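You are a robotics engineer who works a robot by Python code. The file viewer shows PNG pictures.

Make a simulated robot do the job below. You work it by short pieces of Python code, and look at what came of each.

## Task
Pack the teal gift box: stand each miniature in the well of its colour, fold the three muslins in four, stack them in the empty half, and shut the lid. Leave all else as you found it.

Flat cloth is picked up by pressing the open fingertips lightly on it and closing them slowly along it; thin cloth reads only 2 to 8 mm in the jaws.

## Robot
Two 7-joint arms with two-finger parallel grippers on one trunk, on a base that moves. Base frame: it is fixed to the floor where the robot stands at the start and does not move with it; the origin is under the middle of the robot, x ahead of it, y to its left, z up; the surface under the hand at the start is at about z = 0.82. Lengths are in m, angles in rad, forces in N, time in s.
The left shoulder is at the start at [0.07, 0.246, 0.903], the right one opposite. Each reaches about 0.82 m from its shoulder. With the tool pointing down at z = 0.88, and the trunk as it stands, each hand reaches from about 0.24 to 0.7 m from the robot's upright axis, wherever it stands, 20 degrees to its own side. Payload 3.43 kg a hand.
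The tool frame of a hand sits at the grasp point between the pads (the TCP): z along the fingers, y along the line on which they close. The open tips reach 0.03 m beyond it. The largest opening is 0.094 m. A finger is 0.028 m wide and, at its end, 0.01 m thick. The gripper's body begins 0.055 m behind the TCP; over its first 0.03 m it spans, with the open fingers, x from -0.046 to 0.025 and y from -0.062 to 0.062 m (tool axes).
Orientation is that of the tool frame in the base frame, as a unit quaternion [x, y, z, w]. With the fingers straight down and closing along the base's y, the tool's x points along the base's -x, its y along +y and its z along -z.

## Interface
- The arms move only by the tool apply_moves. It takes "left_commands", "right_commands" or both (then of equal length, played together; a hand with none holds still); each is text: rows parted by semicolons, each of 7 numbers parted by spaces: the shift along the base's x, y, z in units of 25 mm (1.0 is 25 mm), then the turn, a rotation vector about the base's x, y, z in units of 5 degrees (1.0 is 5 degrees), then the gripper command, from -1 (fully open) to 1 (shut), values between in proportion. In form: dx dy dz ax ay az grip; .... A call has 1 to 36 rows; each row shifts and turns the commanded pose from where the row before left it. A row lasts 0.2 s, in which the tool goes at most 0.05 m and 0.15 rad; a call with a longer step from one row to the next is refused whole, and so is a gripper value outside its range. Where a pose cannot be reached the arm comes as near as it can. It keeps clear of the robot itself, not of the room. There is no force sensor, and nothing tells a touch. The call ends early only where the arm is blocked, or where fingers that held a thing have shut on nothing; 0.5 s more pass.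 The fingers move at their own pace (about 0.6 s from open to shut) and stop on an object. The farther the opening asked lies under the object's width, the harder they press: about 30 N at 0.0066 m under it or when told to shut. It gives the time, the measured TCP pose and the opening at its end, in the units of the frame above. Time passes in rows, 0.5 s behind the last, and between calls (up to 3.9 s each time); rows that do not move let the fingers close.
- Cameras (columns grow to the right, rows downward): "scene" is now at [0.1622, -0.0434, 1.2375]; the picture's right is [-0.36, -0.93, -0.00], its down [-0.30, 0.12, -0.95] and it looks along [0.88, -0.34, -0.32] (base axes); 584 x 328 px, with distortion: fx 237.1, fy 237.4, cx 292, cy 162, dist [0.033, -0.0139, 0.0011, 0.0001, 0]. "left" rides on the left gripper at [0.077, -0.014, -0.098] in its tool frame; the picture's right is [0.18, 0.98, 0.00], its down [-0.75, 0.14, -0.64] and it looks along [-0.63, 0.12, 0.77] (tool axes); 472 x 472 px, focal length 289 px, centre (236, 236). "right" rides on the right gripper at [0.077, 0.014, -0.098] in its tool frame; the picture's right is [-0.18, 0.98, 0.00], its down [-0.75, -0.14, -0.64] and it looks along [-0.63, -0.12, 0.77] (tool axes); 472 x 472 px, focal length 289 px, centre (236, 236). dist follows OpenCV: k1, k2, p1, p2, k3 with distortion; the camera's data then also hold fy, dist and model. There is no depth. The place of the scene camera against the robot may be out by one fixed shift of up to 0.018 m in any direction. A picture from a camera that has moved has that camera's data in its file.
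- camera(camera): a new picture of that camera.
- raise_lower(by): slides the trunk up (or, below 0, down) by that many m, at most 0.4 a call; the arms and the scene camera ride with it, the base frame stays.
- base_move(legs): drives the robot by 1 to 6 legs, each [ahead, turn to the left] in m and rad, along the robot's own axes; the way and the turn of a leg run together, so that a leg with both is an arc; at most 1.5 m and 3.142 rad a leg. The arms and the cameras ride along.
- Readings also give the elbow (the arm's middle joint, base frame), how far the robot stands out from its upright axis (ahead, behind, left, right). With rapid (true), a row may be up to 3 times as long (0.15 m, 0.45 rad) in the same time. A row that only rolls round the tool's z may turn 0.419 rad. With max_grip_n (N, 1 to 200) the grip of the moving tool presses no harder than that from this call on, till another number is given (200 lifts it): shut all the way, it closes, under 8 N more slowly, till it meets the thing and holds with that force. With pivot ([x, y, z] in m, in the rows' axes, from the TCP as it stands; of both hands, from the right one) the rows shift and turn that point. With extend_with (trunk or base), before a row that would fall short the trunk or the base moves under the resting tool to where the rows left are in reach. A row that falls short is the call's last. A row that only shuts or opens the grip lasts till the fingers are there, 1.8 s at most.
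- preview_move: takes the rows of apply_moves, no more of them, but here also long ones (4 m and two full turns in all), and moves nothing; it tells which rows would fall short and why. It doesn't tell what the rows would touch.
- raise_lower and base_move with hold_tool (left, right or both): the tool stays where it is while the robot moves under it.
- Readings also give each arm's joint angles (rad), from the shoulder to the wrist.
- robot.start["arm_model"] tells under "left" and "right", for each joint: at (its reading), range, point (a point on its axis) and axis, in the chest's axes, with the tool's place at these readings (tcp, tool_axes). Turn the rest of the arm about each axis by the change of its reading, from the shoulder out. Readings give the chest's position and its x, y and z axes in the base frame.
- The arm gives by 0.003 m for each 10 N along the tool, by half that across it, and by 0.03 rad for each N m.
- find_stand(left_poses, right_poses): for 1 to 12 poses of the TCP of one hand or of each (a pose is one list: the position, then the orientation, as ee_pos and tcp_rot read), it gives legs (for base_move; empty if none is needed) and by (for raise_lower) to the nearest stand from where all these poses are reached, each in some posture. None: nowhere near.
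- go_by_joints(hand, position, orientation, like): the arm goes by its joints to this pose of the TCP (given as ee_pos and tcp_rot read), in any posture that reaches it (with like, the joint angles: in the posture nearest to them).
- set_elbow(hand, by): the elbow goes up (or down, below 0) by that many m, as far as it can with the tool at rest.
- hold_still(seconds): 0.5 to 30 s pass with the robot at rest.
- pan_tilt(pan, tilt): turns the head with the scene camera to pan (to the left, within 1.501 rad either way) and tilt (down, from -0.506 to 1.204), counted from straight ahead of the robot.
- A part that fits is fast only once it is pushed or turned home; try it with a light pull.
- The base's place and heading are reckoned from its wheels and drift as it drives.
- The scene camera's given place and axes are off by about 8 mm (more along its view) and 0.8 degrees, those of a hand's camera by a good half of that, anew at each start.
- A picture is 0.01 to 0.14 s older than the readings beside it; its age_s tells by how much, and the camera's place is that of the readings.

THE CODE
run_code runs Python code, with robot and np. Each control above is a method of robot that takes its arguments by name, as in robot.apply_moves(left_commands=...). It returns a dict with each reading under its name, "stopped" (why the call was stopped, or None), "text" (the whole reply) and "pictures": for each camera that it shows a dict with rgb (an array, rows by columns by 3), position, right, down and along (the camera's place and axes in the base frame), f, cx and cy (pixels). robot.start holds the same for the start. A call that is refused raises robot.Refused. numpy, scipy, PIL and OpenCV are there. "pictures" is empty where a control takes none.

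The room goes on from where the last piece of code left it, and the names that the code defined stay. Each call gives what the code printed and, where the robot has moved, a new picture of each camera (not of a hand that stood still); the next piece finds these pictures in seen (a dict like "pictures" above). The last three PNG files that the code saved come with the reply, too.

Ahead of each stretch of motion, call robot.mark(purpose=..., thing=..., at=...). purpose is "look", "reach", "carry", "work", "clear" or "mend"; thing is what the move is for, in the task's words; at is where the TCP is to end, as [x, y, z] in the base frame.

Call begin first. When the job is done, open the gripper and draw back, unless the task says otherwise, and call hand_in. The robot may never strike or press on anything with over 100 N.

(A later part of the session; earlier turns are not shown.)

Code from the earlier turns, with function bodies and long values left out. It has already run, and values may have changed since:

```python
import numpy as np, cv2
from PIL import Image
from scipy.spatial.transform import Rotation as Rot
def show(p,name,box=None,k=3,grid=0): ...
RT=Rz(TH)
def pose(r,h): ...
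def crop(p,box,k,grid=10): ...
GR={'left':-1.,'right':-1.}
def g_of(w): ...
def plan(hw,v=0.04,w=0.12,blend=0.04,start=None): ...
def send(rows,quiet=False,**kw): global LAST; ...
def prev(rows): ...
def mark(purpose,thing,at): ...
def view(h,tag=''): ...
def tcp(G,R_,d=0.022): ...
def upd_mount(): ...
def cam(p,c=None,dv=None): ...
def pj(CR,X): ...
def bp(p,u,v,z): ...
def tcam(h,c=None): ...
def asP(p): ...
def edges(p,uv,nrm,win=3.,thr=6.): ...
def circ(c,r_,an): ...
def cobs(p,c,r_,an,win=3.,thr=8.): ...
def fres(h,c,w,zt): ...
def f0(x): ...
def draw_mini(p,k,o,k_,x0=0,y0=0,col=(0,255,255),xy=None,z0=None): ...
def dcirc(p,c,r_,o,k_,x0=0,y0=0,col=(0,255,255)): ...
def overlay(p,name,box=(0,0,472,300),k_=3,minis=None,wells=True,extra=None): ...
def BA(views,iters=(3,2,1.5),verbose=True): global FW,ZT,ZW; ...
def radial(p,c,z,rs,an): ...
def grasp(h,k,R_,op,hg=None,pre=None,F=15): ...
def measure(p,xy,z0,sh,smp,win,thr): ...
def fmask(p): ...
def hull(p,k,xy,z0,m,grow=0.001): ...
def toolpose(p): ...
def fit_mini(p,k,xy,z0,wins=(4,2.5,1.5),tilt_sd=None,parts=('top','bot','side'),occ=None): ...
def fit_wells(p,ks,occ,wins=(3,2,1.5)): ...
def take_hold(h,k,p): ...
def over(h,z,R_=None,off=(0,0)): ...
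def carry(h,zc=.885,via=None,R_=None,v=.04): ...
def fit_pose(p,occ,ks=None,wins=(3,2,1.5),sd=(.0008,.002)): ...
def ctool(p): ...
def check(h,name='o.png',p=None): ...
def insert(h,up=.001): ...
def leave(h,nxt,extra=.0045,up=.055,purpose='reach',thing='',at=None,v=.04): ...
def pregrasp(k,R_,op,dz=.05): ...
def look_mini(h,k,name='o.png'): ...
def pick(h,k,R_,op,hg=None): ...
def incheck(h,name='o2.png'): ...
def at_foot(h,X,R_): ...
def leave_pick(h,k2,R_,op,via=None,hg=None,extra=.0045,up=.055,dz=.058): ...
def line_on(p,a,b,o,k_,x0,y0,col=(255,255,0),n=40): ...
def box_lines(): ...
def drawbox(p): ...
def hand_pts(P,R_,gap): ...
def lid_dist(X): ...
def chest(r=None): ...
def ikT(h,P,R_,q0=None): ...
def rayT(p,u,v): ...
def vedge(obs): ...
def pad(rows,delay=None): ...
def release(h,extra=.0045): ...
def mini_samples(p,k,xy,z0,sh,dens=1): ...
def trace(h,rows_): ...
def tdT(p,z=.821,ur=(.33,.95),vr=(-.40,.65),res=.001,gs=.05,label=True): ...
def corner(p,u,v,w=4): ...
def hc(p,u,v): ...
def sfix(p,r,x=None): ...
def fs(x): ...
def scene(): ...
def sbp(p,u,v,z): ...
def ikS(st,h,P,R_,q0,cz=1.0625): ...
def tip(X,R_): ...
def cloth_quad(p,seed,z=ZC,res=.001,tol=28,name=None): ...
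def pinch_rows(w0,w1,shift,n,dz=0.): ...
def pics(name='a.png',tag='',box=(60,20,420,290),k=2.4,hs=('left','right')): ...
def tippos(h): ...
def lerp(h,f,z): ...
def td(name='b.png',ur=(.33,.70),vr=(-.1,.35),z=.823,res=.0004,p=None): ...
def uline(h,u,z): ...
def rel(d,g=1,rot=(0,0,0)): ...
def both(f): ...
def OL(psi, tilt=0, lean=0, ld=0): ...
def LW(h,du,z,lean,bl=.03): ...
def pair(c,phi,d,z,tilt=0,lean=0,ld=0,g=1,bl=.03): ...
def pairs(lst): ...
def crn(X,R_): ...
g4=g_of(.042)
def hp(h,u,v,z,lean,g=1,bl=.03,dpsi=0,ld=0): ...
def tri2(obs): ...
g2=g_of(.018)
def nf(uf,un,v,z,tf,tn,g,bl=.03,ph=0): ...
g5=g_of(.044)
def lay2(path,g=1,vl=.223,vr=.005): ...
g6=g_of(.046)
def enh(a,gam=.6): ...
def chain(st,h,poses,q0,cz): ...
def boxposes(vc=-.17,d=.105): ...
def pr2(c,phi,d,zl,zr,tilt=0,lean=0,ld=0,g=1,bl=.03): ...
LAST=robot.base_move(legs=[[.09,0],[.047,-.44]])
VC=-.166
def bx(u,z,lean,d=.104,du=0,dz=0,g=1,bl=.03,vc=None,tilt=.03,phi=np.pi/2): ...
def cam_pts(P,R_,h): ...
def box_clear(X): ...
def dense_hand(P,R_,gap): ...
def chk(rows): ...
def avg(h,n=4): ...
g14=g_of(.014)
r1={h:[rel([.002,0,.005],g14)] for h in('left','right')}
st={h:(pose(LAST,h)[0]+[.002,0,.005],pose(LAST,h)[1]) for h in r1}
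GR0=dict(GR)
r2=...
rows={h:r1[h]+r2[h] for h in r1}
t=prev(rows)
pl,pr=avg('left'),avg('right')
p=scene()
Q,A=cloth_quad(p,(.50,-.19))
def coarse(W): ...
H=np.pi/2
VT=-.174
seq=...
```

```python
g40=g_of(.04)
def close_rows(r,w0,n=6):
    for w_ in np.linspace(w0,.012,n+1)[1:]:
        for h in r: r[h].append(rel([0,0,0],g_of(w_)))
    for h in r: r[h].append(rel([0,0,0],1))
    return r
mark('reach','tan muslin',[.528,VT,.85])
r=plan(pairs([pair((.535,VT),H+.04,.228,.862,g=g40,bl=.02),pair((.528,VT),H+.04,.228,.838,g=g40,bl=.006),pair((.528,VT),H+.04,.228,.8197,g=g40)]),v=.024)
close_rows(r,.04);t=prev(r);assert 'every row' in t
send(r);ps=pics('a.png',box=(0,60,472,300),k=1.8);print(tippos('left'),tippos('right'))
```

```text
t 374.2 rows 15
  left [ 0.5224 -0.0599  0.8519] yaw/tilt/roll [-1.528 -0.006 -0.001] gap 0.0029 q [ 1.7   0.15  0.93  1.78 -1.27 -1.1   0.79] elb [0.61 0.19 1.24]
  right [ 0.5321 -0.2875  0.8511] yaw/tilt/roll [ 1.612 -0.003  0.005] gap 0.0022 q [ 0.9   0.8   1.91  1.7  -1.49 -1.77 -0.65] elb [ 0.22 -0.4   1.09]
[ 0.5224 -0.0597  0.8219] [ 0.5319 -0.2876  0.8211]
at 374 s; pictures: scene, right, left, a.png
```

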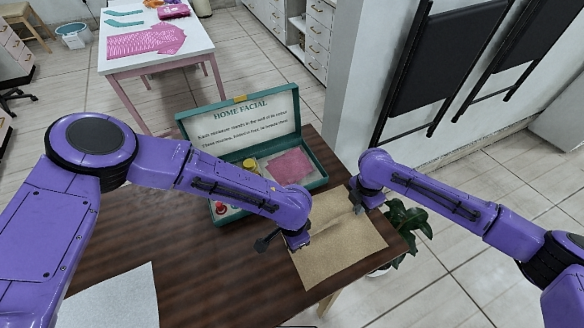

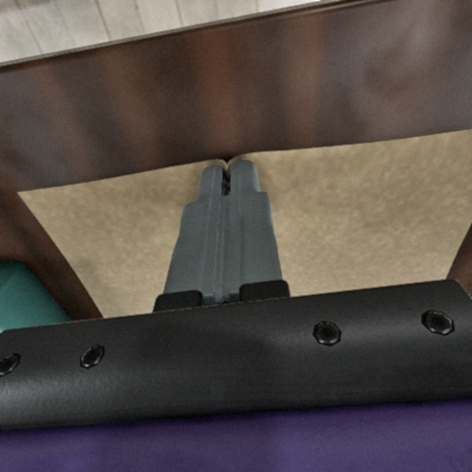

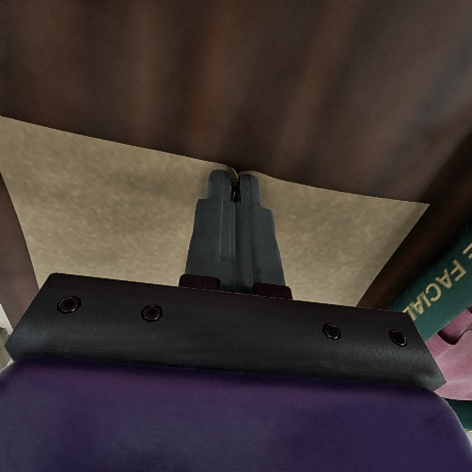

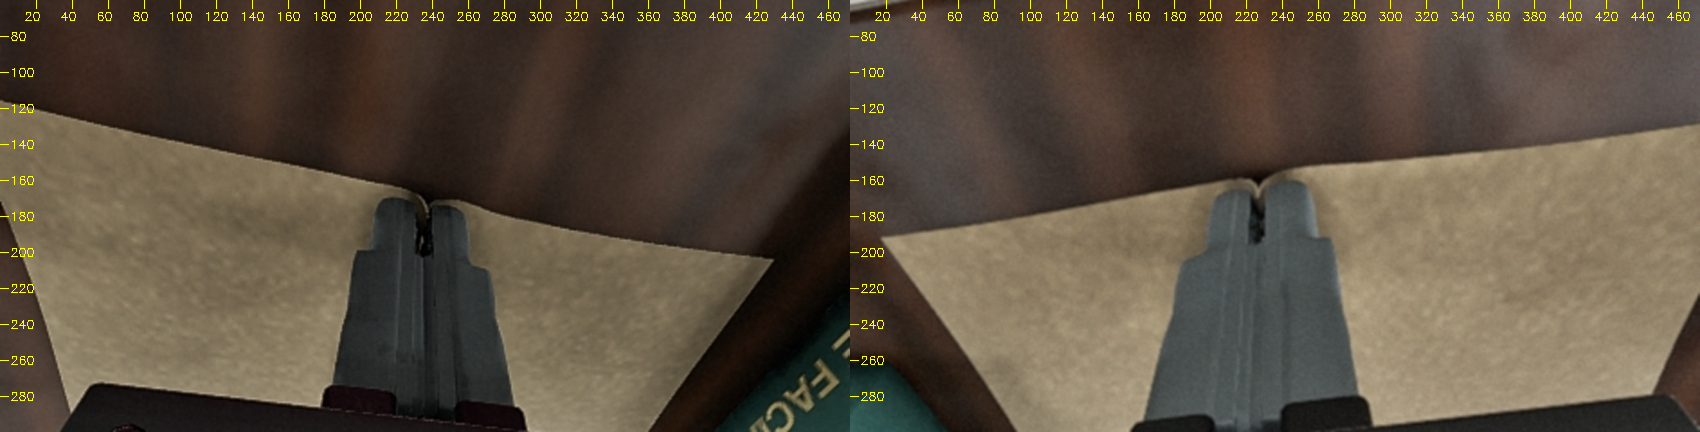

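```python
p=scene();pl,pr=ps
print('far L',bp(pl,429,204,.8225),'far R',bp(pr,18,192,.8225))
Image.fromarray(enh(tdT(p,.823,(.36,.90),(-.34,0),.0005),.8)).save('b.png')
ims=np.mean([scene()['rgb'].astype(float) for _ in range(6)],0).astype(np.uint8);show(enh(ims,.8),'c.png',(250,130,335,200),13,10)
```

```text
far L [ 0.6282 -0.0418  0.8225] far R [ 0.6313 -0.301   0.8225]
at 374 s; pictures: b.png, c.png
```

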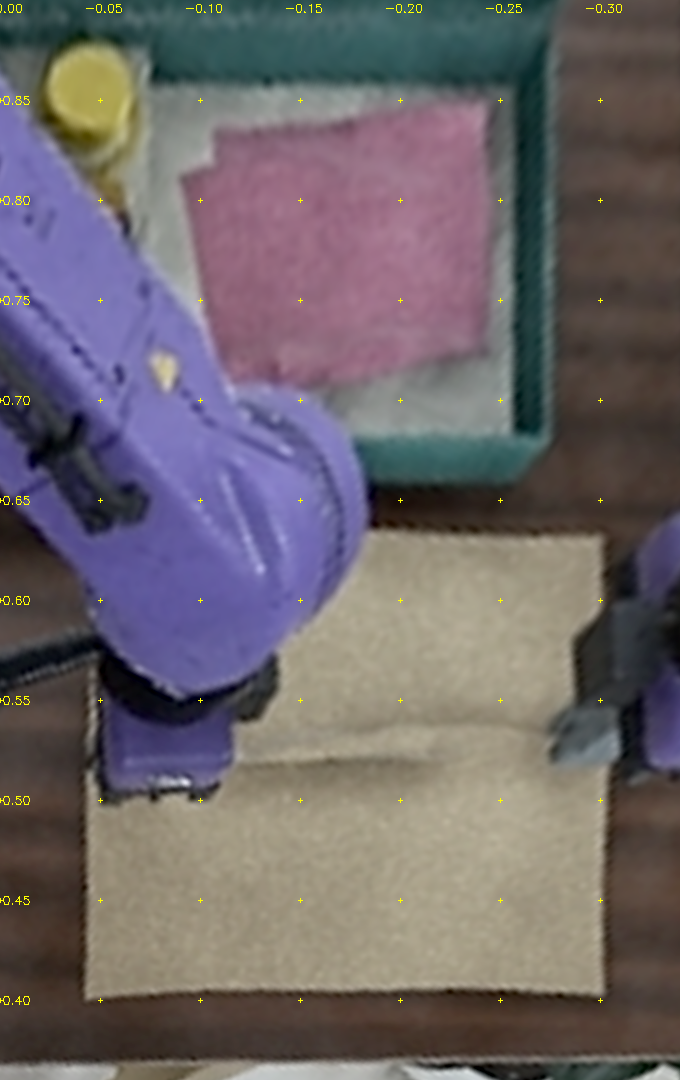

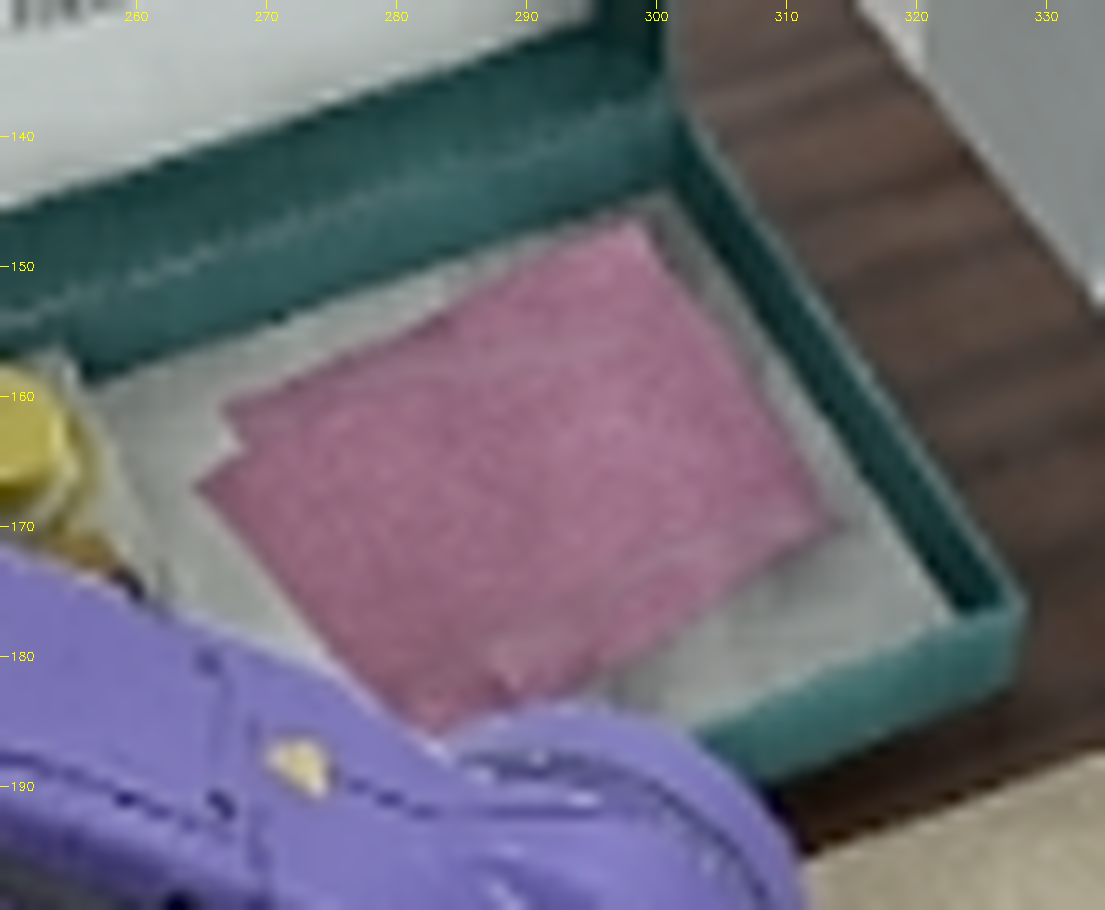

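```python
mark('work','tan muslin',[.626,VT,1.01])
r=plan(pairs([pair((.545,VT),H+.02,.227,.905,0,.1),pair((.595,VT),H,.226,.972,0,.24),pair((.634,VT),H,.226,.984,0,.3)]),v=.028)
t=prev(r);assert 'every row' in t;send(r)
ps=pics('a.png',box=(0,40,472,330),k=1.5)
assert min(LAST['left_finger_gap'],LAST['right_finger_gap'])>.0015
mark('work','tan muslin',[.476,VT,.854])
r1=plan(pairs([pair((u,VT),H,.226,z,0,l,bl=b) for u,z,l,b in[(.628,.955,.33,.02),(.578,.934,.42,.03),(.527,.882,.58,.03),(.495,.8315,.7,0)]]),v=.018)
for h in r1: r1[h].append(rel([-.001,0,.006],g2))
t=prev(r1);assert 'every row' in t;send(r1)
mark('reach','tan muslin',[.555,VT,.895])
w=[pair((.465,VT),H,.226,.856,0,.7,0,g2,.015),pair((.487,VT),1.3,.195,.895,0,.42,0,g5),pair((.533,VT),.6,.145,.895,.05,.12,0,g5),nf(.613,.498,VT,.865,0,.02,g5)]
r=plan(pairs(w),v=.035,w=.14);t=prev(r);print(t[:200]);assert 'every row' in t
send(r)
ps=pics('c.png',box=(0,0,472,330),k=1.8)
Image.fromarray(enh(np.hstack([tdT(p_,.824,(.45,.67),(-.33,-.02),.0004) for p_ in ps]),.8)).save('b.png')
```

```text
t 376.9 rows 10
  left [ 0.626  -0.0609  1.0106] yaw/tilt/roll [-1.569  0.003  0.295] gap 0.0019 q [ 2.05  0.28  1.01  1.85 -1.12 -1.36  0.73] elb [0.6  0.24 1.34]
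  right [ 0.6258 -0.2875  1.0113] yaw/tilt/roll [ 1.572 -0.001 -0.299] gap 0.0022 q [ 1.11  0.73  2.07  1.71 -1.44 -1.82 -0.58] elb [ 0.26 -0.4   1.13]
t 381.2 rows 16
  left [ 0.4752 -0.0617  0.86  ] yaw/tilt/roll [-1.569  0.002  0.696] gap 0.0179 q [ 1.66 -0.25  0.88  1.88 -1.5  -1.8   1.72] elb [0.55 0.1  1.23]
  right [ 0.4743 -0.2873  0.86  ] yaw/tilt/roll [ 1.565  0.002 -0.707] gap 0.0182 q [ 0.4   1.3   2.06  2.22 -2.54 -0.78 -0.52] elb [ 0.07 -0.42  1.13]
every row is in reach
t 385.0 rows 16
  left [ 0.6132 -0.1731  0.8953] yaw/tilt/roll [3.14  0.002 0.004] gap 0.0442 q [ 1.33  0.02  1.48  1.14 -1.25 -1.66 -1.06] elb [0.59 0.16 1.15]
  right [ 0.4978 -0.1742  0.8956] yaw/tilt/roll [0.    0.024 0.003] gap 0.0442 q [ 0.83  0.72  1.94  2.02 -1.47 -2.01  1.4 ] elb [ 0.23 -0.38  1.07]
at 385 s; pictures: scene, right, left, a.png, c.png, b.png
```

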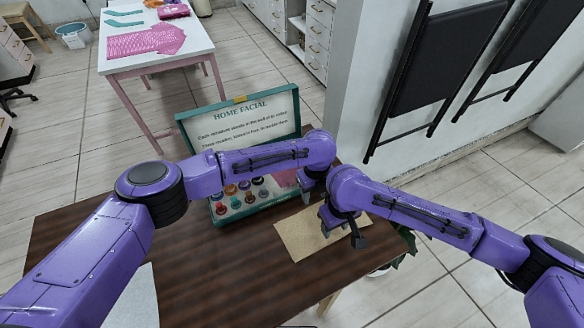

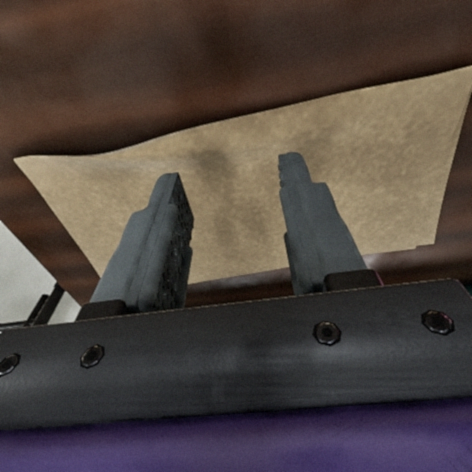

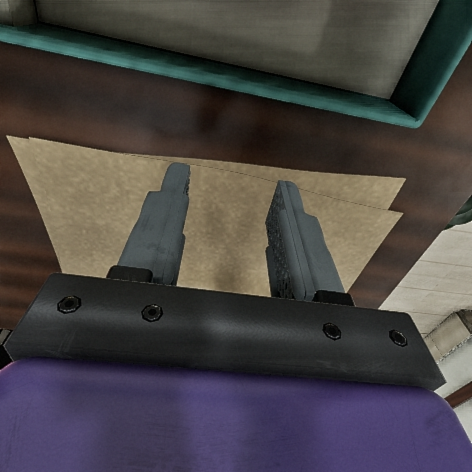

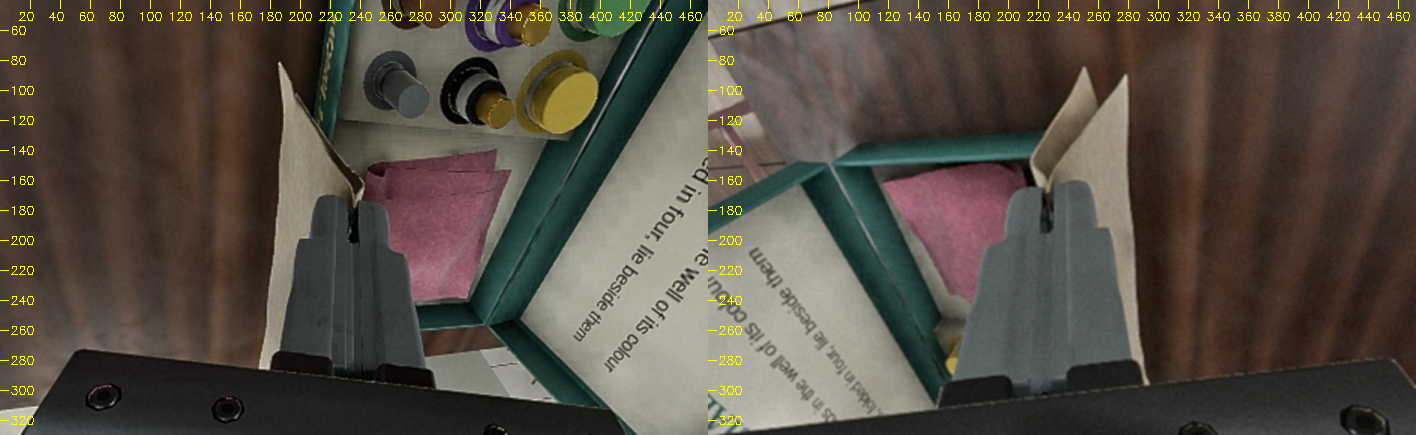

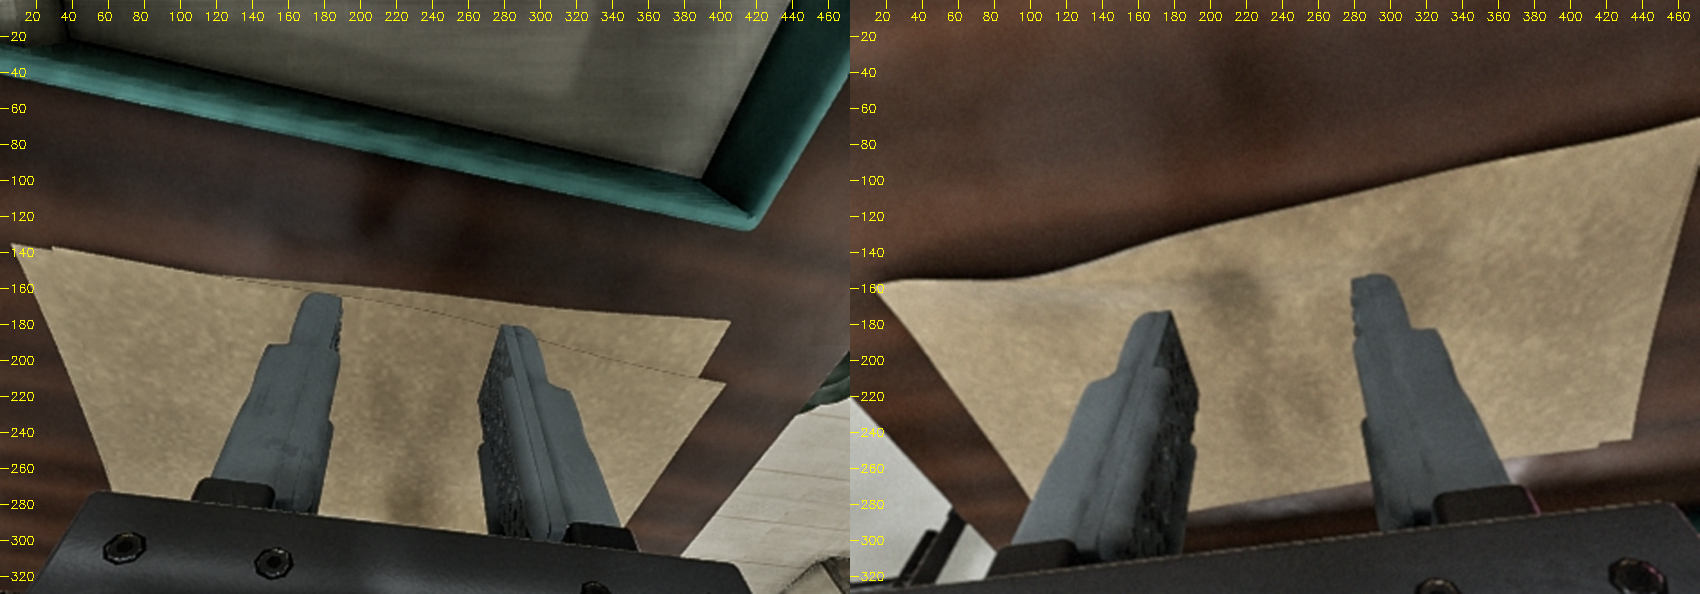

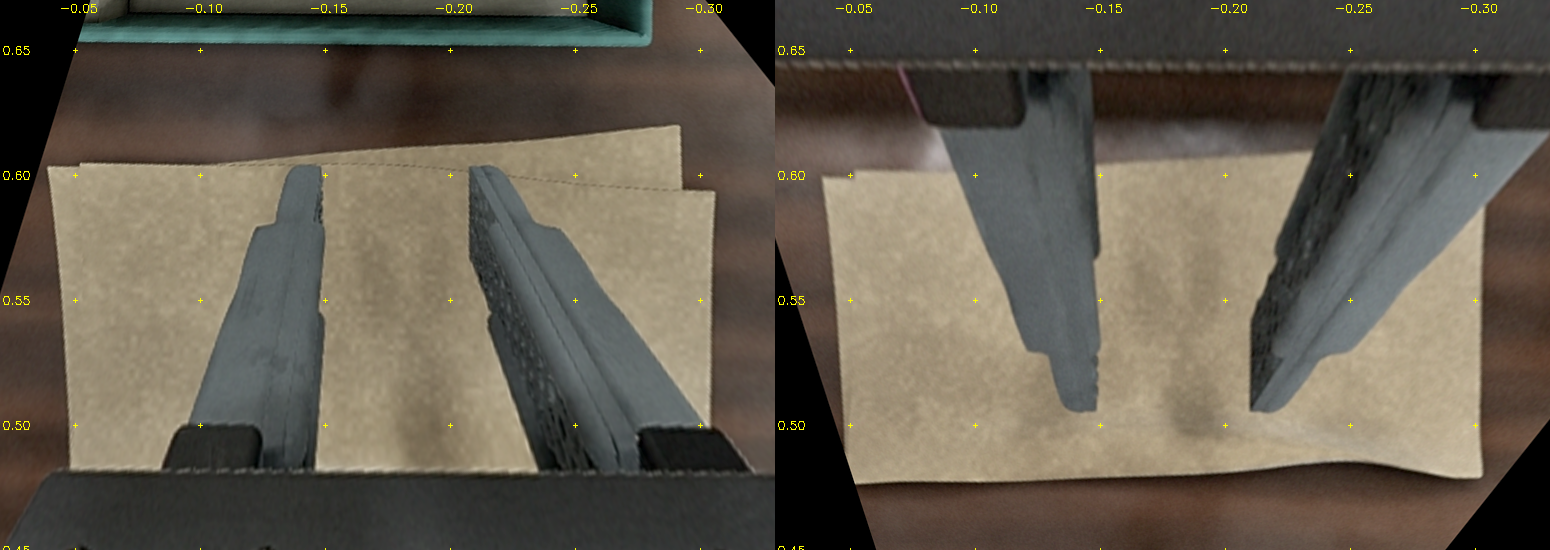

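```python
mark('reach','tan muslin',[.55,-.174,.85])
a=nf(.605,.495,-.174,.836,0,.02,g6,.006,ph=.036);b=nf(.605,.495,-.174,.8195,0,.02,g6,ph=.036)
r=plan(pairs([a,b]),v=.018)
for w_ in np.linspace(.046,.018,7)[1:]:
    for h in r: r[h].append(rel([0,0,0],g_of(w_)))
chk(r);t=prev(r);assert 'every row' in t
send(r);pl,pr=avg('left'),avg('right')
Image.fromarray(enh(np.hstack([crop(p_,(160,120,300,260),6,10) for p_ in(pl,pr)]),.7)).save('a.png')
```

```text
left rows 11 zmin 0.8195 lid 0.1775 front/back/right/minis [0.0428 0.1813 0.0624 0.0706]
right rows 11 zmin 0.8192 lid 0.3317 front/back/right/minis [0.137  0.3283 0.1387 0.1534]
t 387.9 rows 11
  left [ 0.6041 -0.1723  0.8528] yaw/tilt/roll [-3.111 -0.003  0.006] gap 0.0166 q [ 1.27 -0.02  1.42  1.08 -1.32 -1.56 -1.07] elb [0.58 0.15 1.13]
  right [ 0.4941 -0.1748  0.8513] yaw/tilt/roll [0.037 0.022 0.004] gap 0.017 q [ 0.75  0.71  1.92  1.96 -1.61 -1.9   1.27] elb [ 0.22 -0.37  1.06]
at 388 s; pictures: scene, right, left, a.png
```

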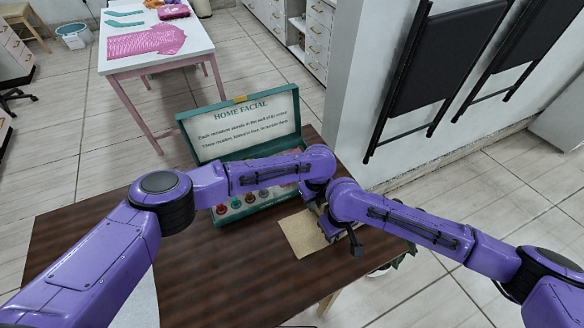

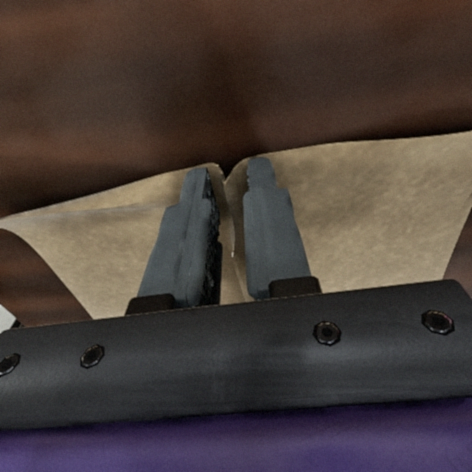

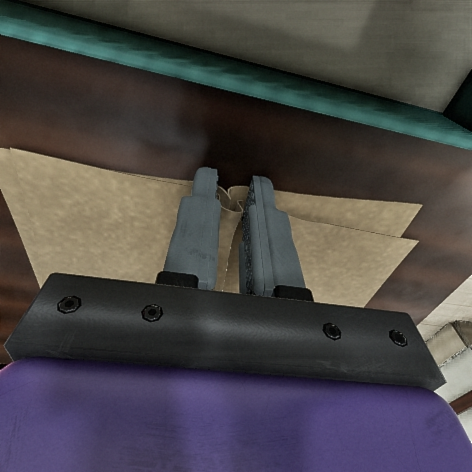

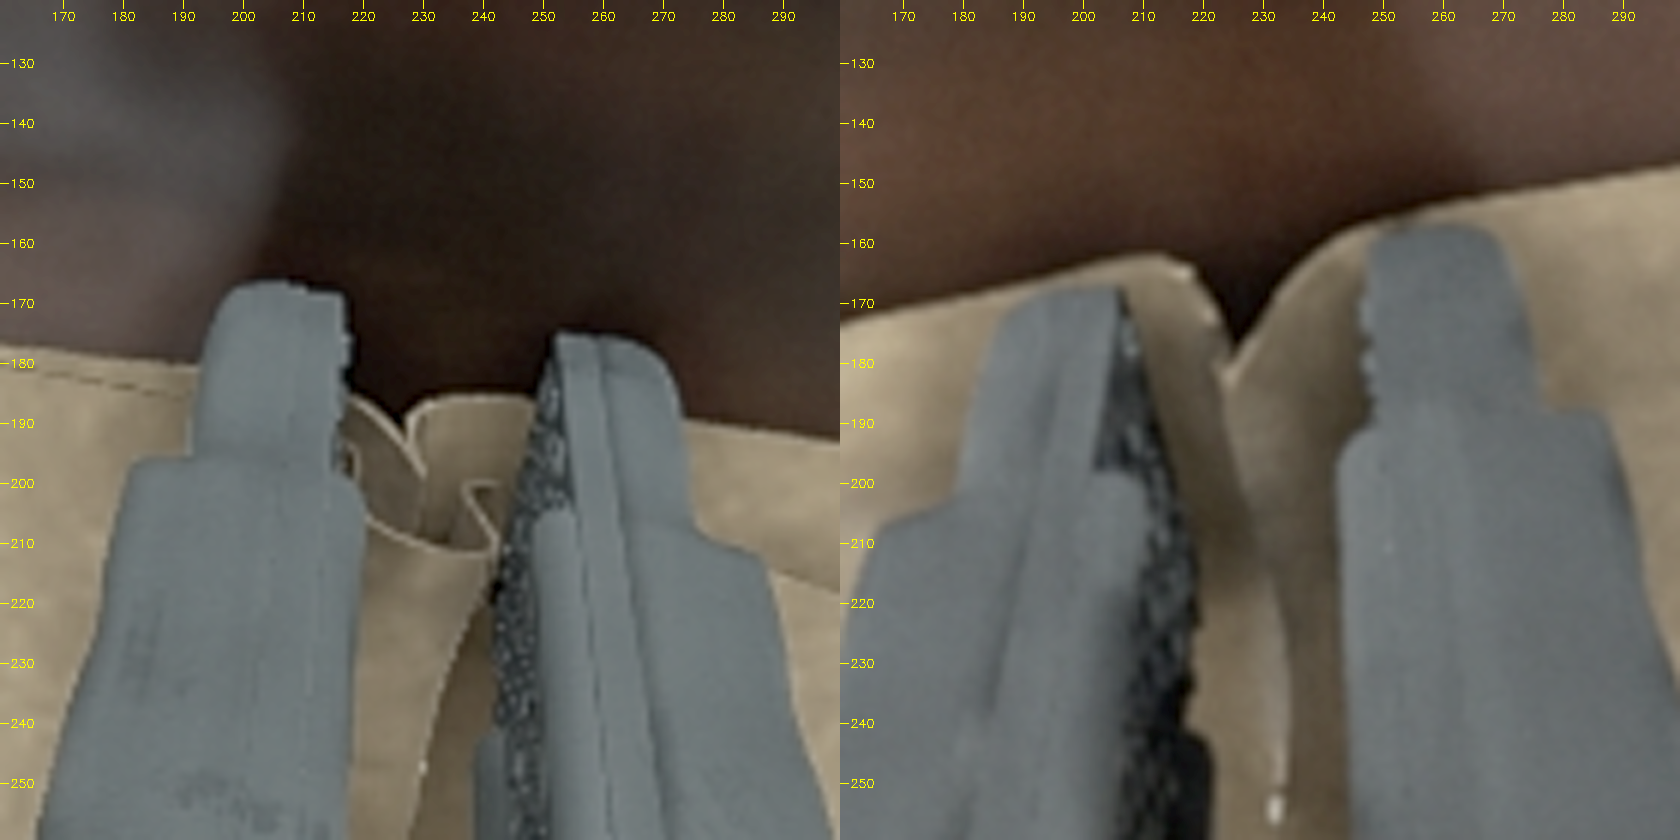

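```python
send({h:[rel([0,0,0],g_of(.012)),rel([0,0,0],1)] for h in('left','right')})
pl,pr=avg('left'),avg('right')
Image.fromarray(enh(np.hstack([crop(p_,(180,140,280,250),8,10) for p_ in(pl,pr)]),.6)).save('a.png')
```

```text
t 389.1 rows 2
  left [ 0.6043 -0.1722  0.8528] yaw/tilt/roll [-3.105 -0.     0.004] gap 0.009 q [ 1.27 -0.02  1.43  1.07 -1.31 -1.56 -1.07] elb [0.58 0.15 1.13]
  right [ 0.4938 -0.1749  0.8513] yaw/tilt/roll [0.039 0.026 0.003] gap 0.0019 q [ 0.73  0.71  1.94  1.96 -1.62 -1.9   1.27] elb [ 0.22 -0.37  1.05]
at 389 s; pictures: scene, right, left, a.png
```

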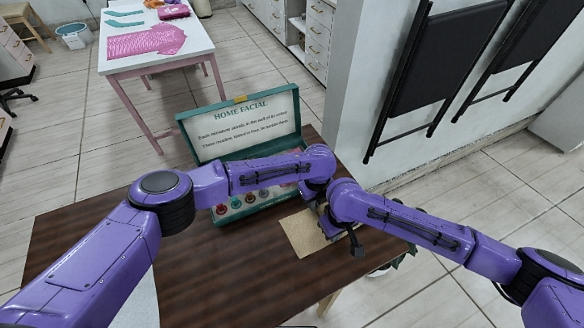

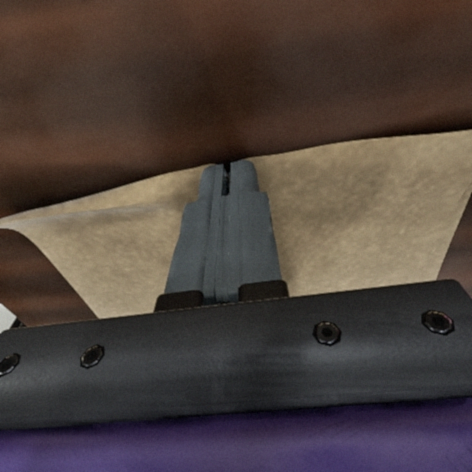

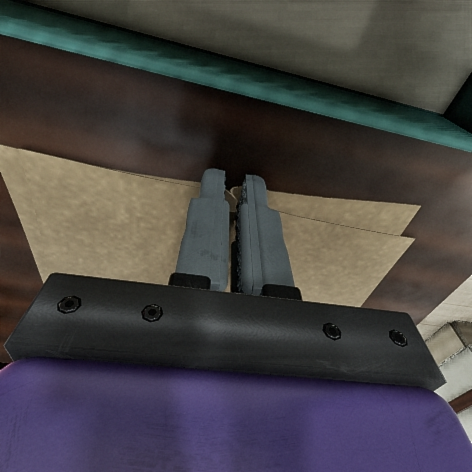

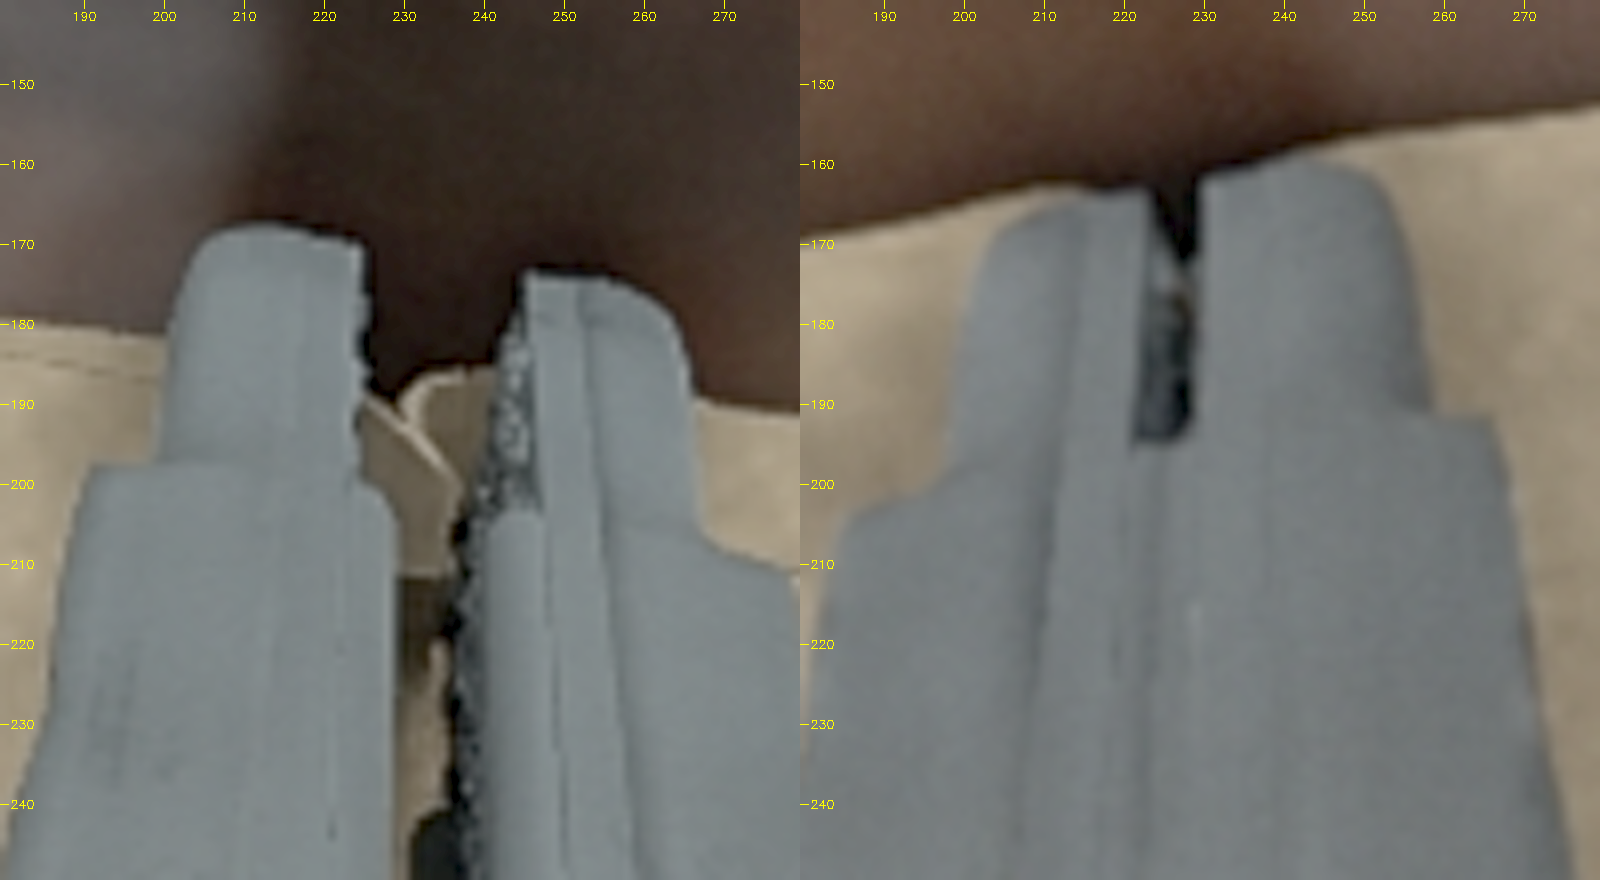

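```python
mark('reach','tan muslin',[.607,-.172,.854])
g15=g_of(.016)
r={'left':[rel([0,0,.007],1),rel([-.007,0,.002],1),rel([-.007,0,0],1),rel([0,0,0],g15),rel([.008,0,0],g15),rel([.009,0,-.003],g15)]}
t=prev(r);print(t[:300]);assert 'every row' in t
send(r);pl=avg('left');print(tippos('left'))
Image.fromarray(enh(crop(pl,(170,140,300,270),8,10),.6)).save('a.png')
```

```text
every row is in reach
t 391.3 rows 6
  left [ 0.6071 -0.1725  0.8553] yaw/tilt/roll [-3.105 -0.006 -0.003] gap 0.0157 q [ 1.27 -0.02  1.44  1.07 -1.32 -1.58 -1.06] elb [0.58 0.15 1.13]
[ 0.6073 -0.1724  0.8253]
at 391 s; pictures: scene, left, a.png
```

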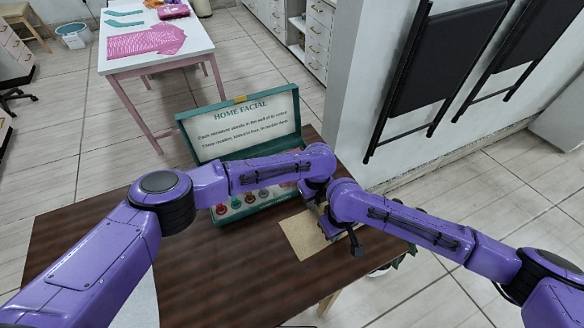

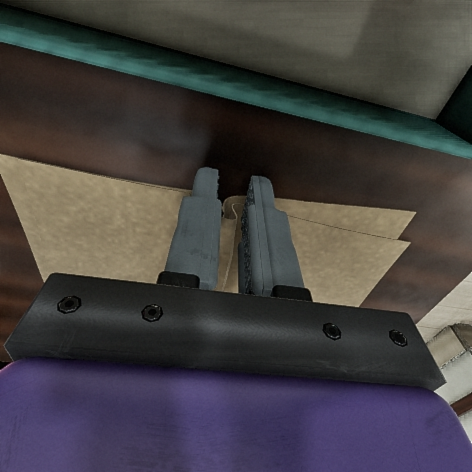

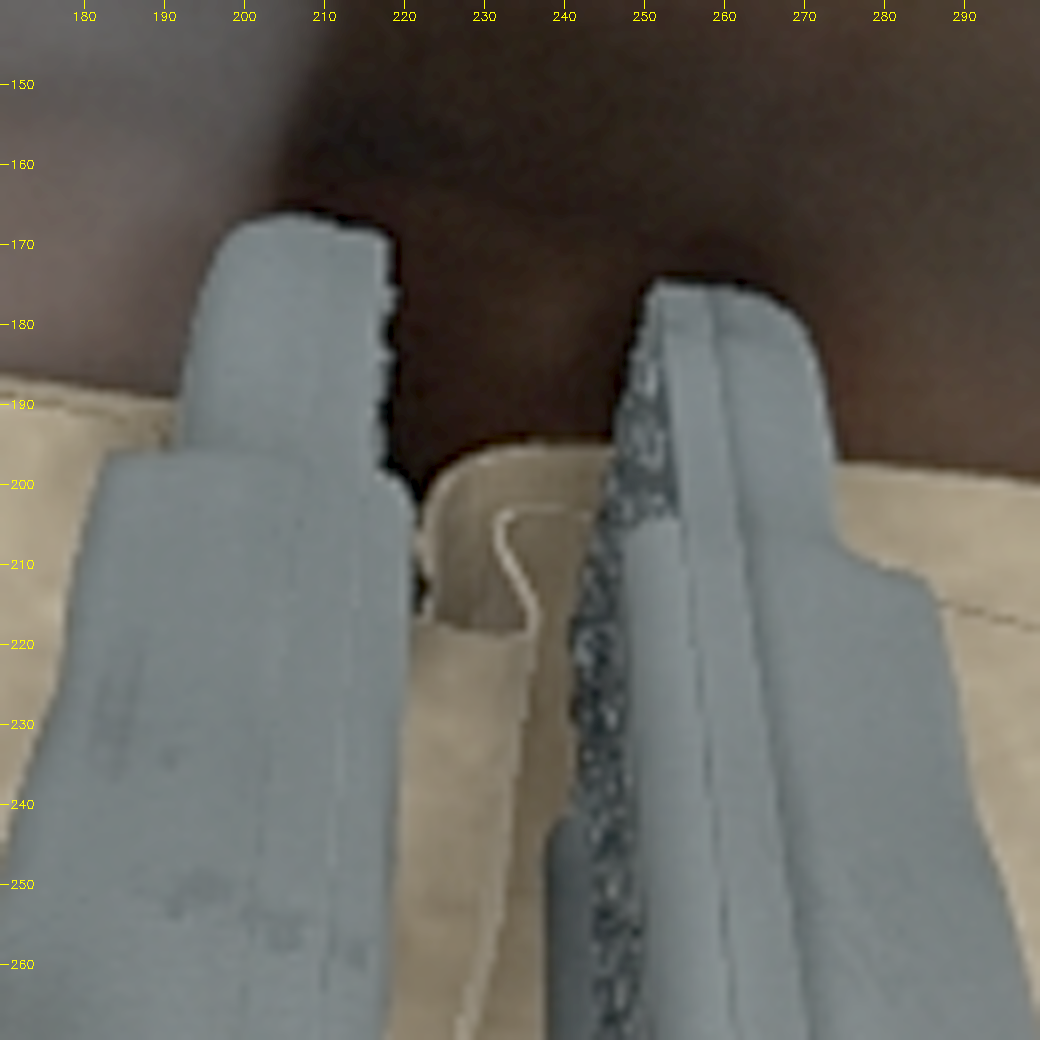

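```python
print(bp(pl,236,195,.823),bp(pl,238,203,.825),bp(pl,230,218,.843))
g20=g_of(.0205)
r={'left':[rel([-.005,-.0022,0],g20),rel([0,0,-.0035],g20),rel([0,0,-.0023],g20),rel([0,0,0],g20),rel([0,0,0],g_of(.016)),rel([0,0,0],g_of(.012)),rel([0,0,0],1)]}
t=prev(r);assert 'every row' in t
send(r);pl=avg('left');print(tippos('left'))
Image.fromarray(enh(crop(pl,(170,140,300,270),8,10),.6)).save('a.png')
```

```text
[ 0.6052 -0.1762  0.823 ] [ 0.6017 -0.1781  0.825 ] [ 0.6039 -0.1734  0.843 ]
t 393.2 rows 7
  left [ 0.6023 -0.1748  0.8528] yaw/tilt/roll [-3.109  0.     0.   ] gap 0.0083 q [ 1.27 -0.03  1.43  1.06 -1.31 -1.57 -1.07] elb [0.58 0.15 1.13]
[ 0.6023 -0.1748  0.8228]
at 393 s; pictures: scene, left, a.png
```

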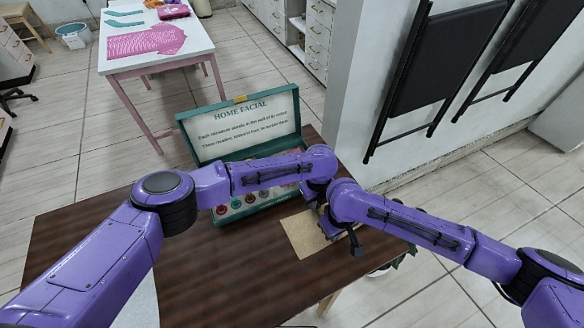

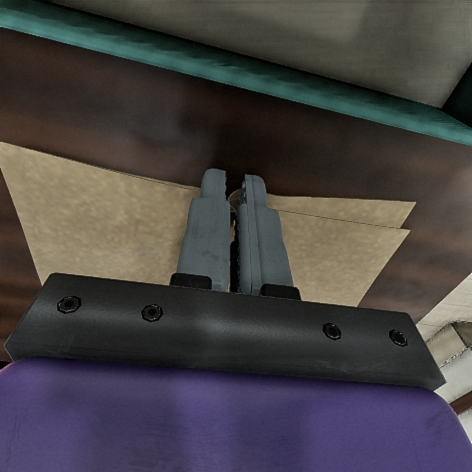

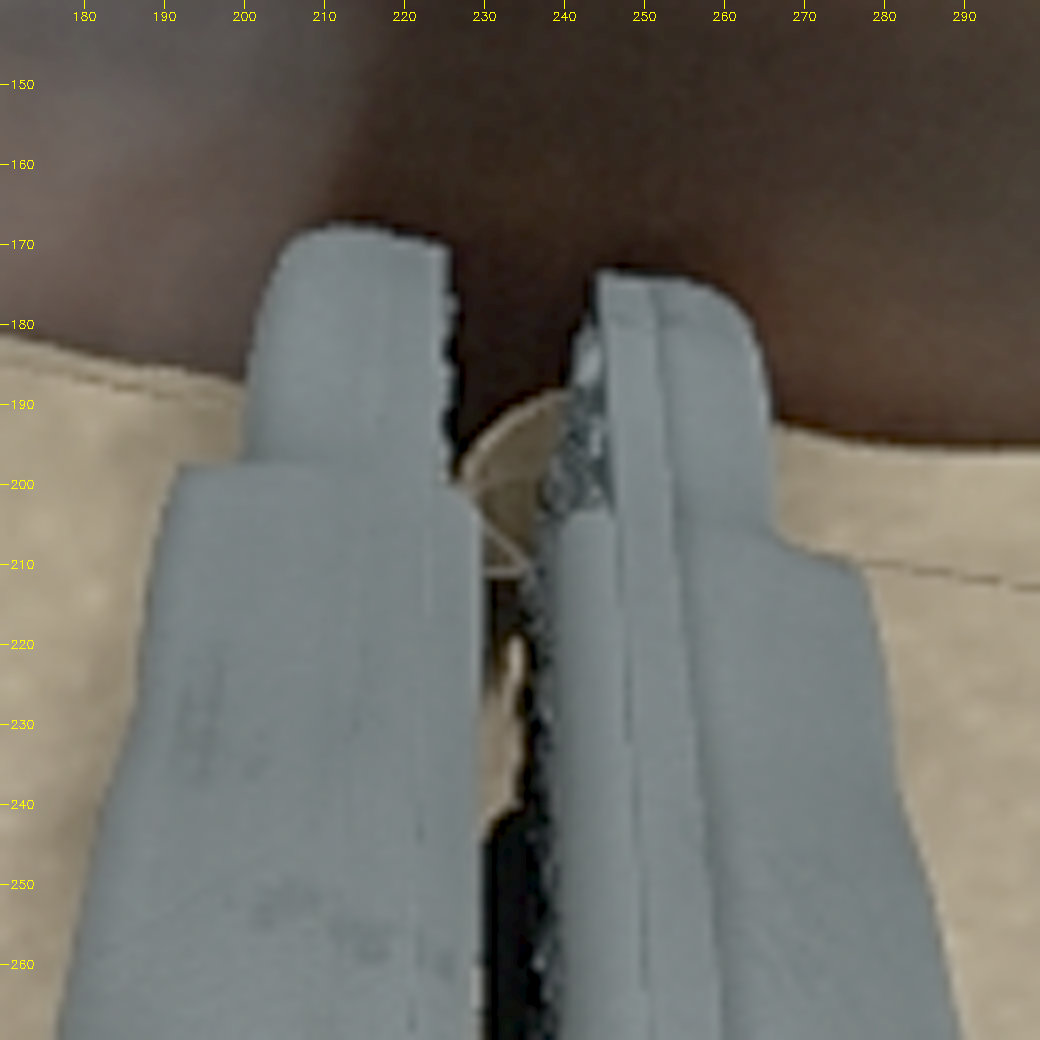

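```python
mark('work','tan muslin',[.549,-.175,.865])
send({h:[rel([0,0,.007],1),rel([0,0,.008],1)] for h in('left','right')})
pl,pr=avg('left'),avg('right');print(tippos('left'),tippos('right'))
Image.fromarray(enh(np.hstack([crop(p_,(170,130,300,260),6.5,10) for p_ in(pl,pr)]),.6)).save('a.png')
```

```text
t 394.2 rows 2
  left [ 0.6028 -0.1753  0.8646] yaw/tilt/roll [-3.109  0.     0.   ] gap 0.008 q [ 1.28 -0.02  1.45  1.09 -1.3  -1.6  -1.04] elb [0.58 0.15 1.14]
  right [ 0.4938 -0.1759  0.8643] yaw/tilt/roll [0.037 0.024 0.004] gap 0.0019 q [ 0.76  0.72  1.94  1.99 -1.57 -1.93  1.3 ] elb [ 0.22 -0.38  1.06]
[ 0.6028 -0.1753  0.8346] [ 0.4945 -0.1757  0.8343]
at 394 s; pictures: scene, right, left, a.png
```

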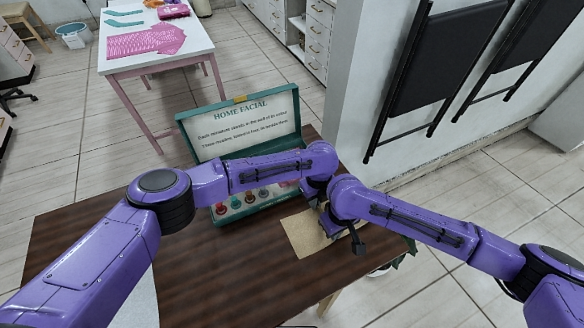

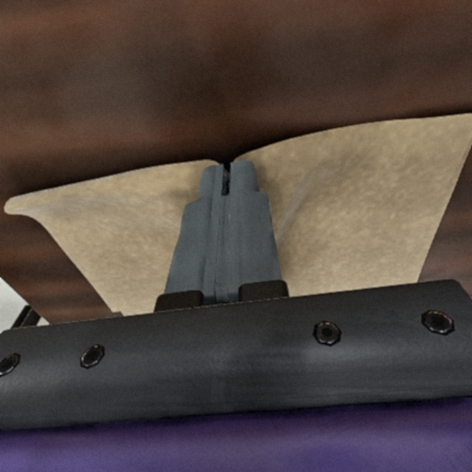

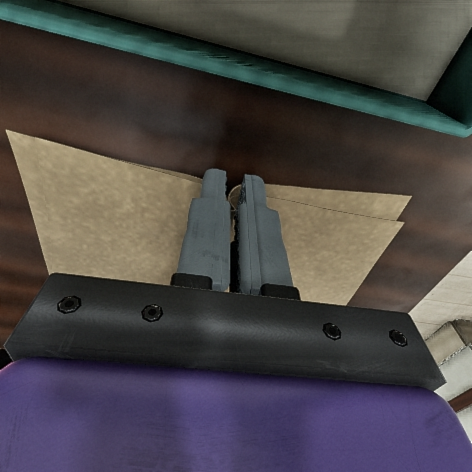

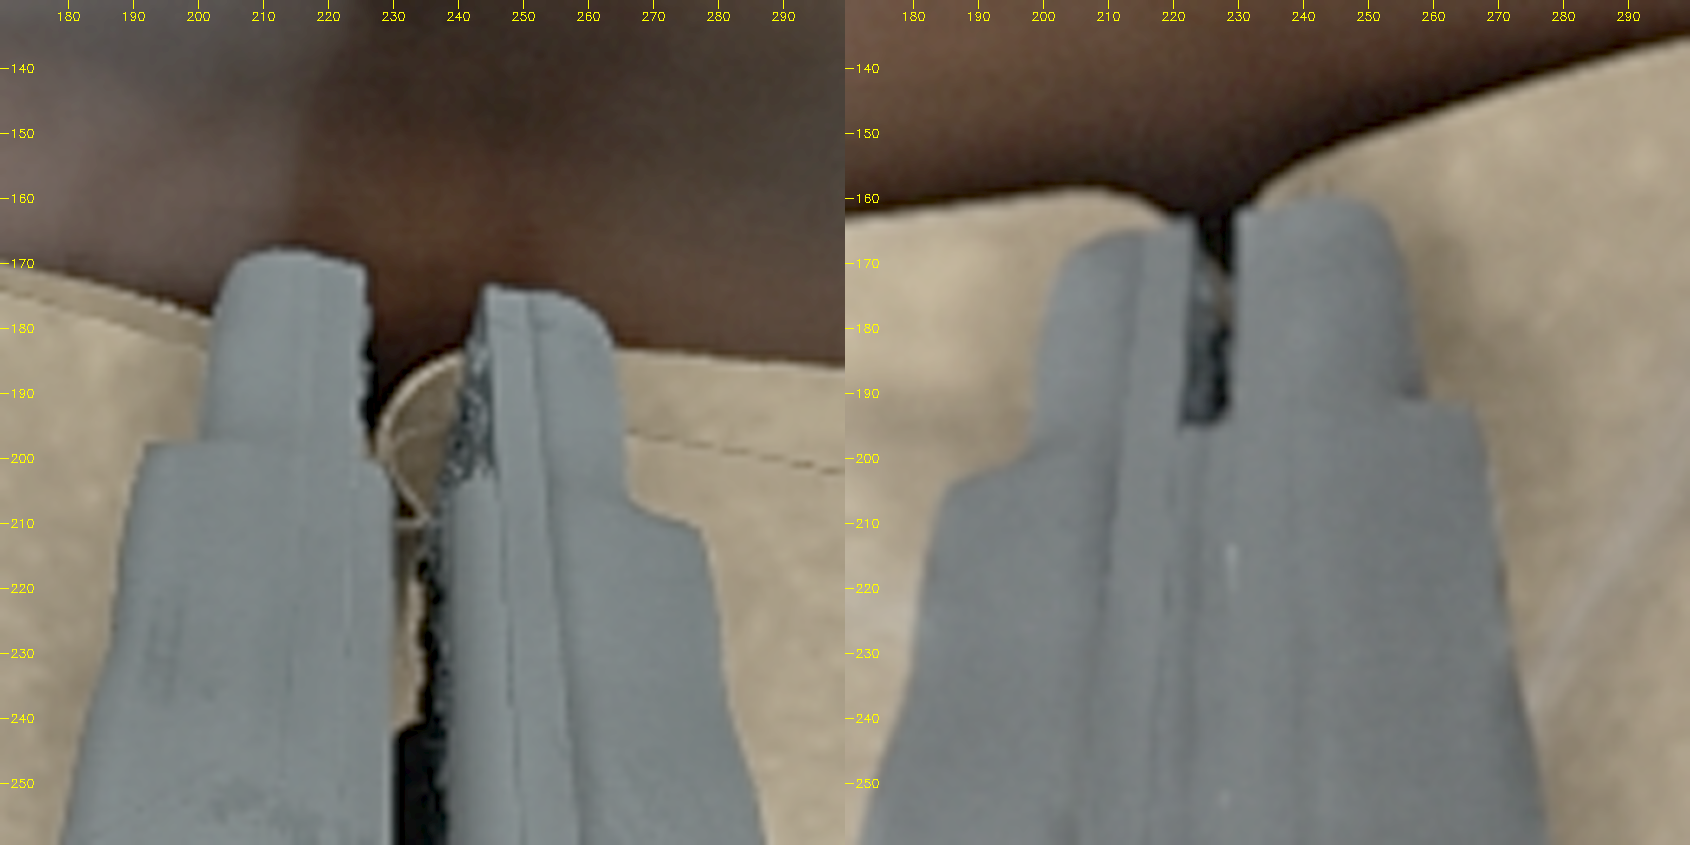

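```python
mark('work','tan muslin',[.549,-.175,.93])
r=plan({h:[(pose(LAST,h)[0]+[0,0,.065],None,1)] for h in('left','right')},v=.022)
send(r);pl,pr=avg('left',2),avg('right',2)
Image.fromarray(enh(np.hstack([crop(p_,(60,80,400,290),2.5,20) for p_ in(pl,pr)]),.7)).save('a.png')
```

```text
t 395.6 rows 5
  left [ 0.6028 -0.175   0.9293] yaw/tilt/roll [-3.109  0.     0.   ] gap 0.008 q [ 1.4   0.02  1.49  1.2  -1.18 -1.72 -0.95] elb [0.59 0.16 1.17]
  right [ 0.4943 -0.1762  0.929 ] yaw/tilt/roll [0.039 0.024 0.004] gap 0.0019 q [ 0.88  0.75  1.97  2.08 -1.35 -2.09  1.44] elb [ 0.23 -0.39  1.08]
at 396 s; pictures: scene, right, left, a.png
```

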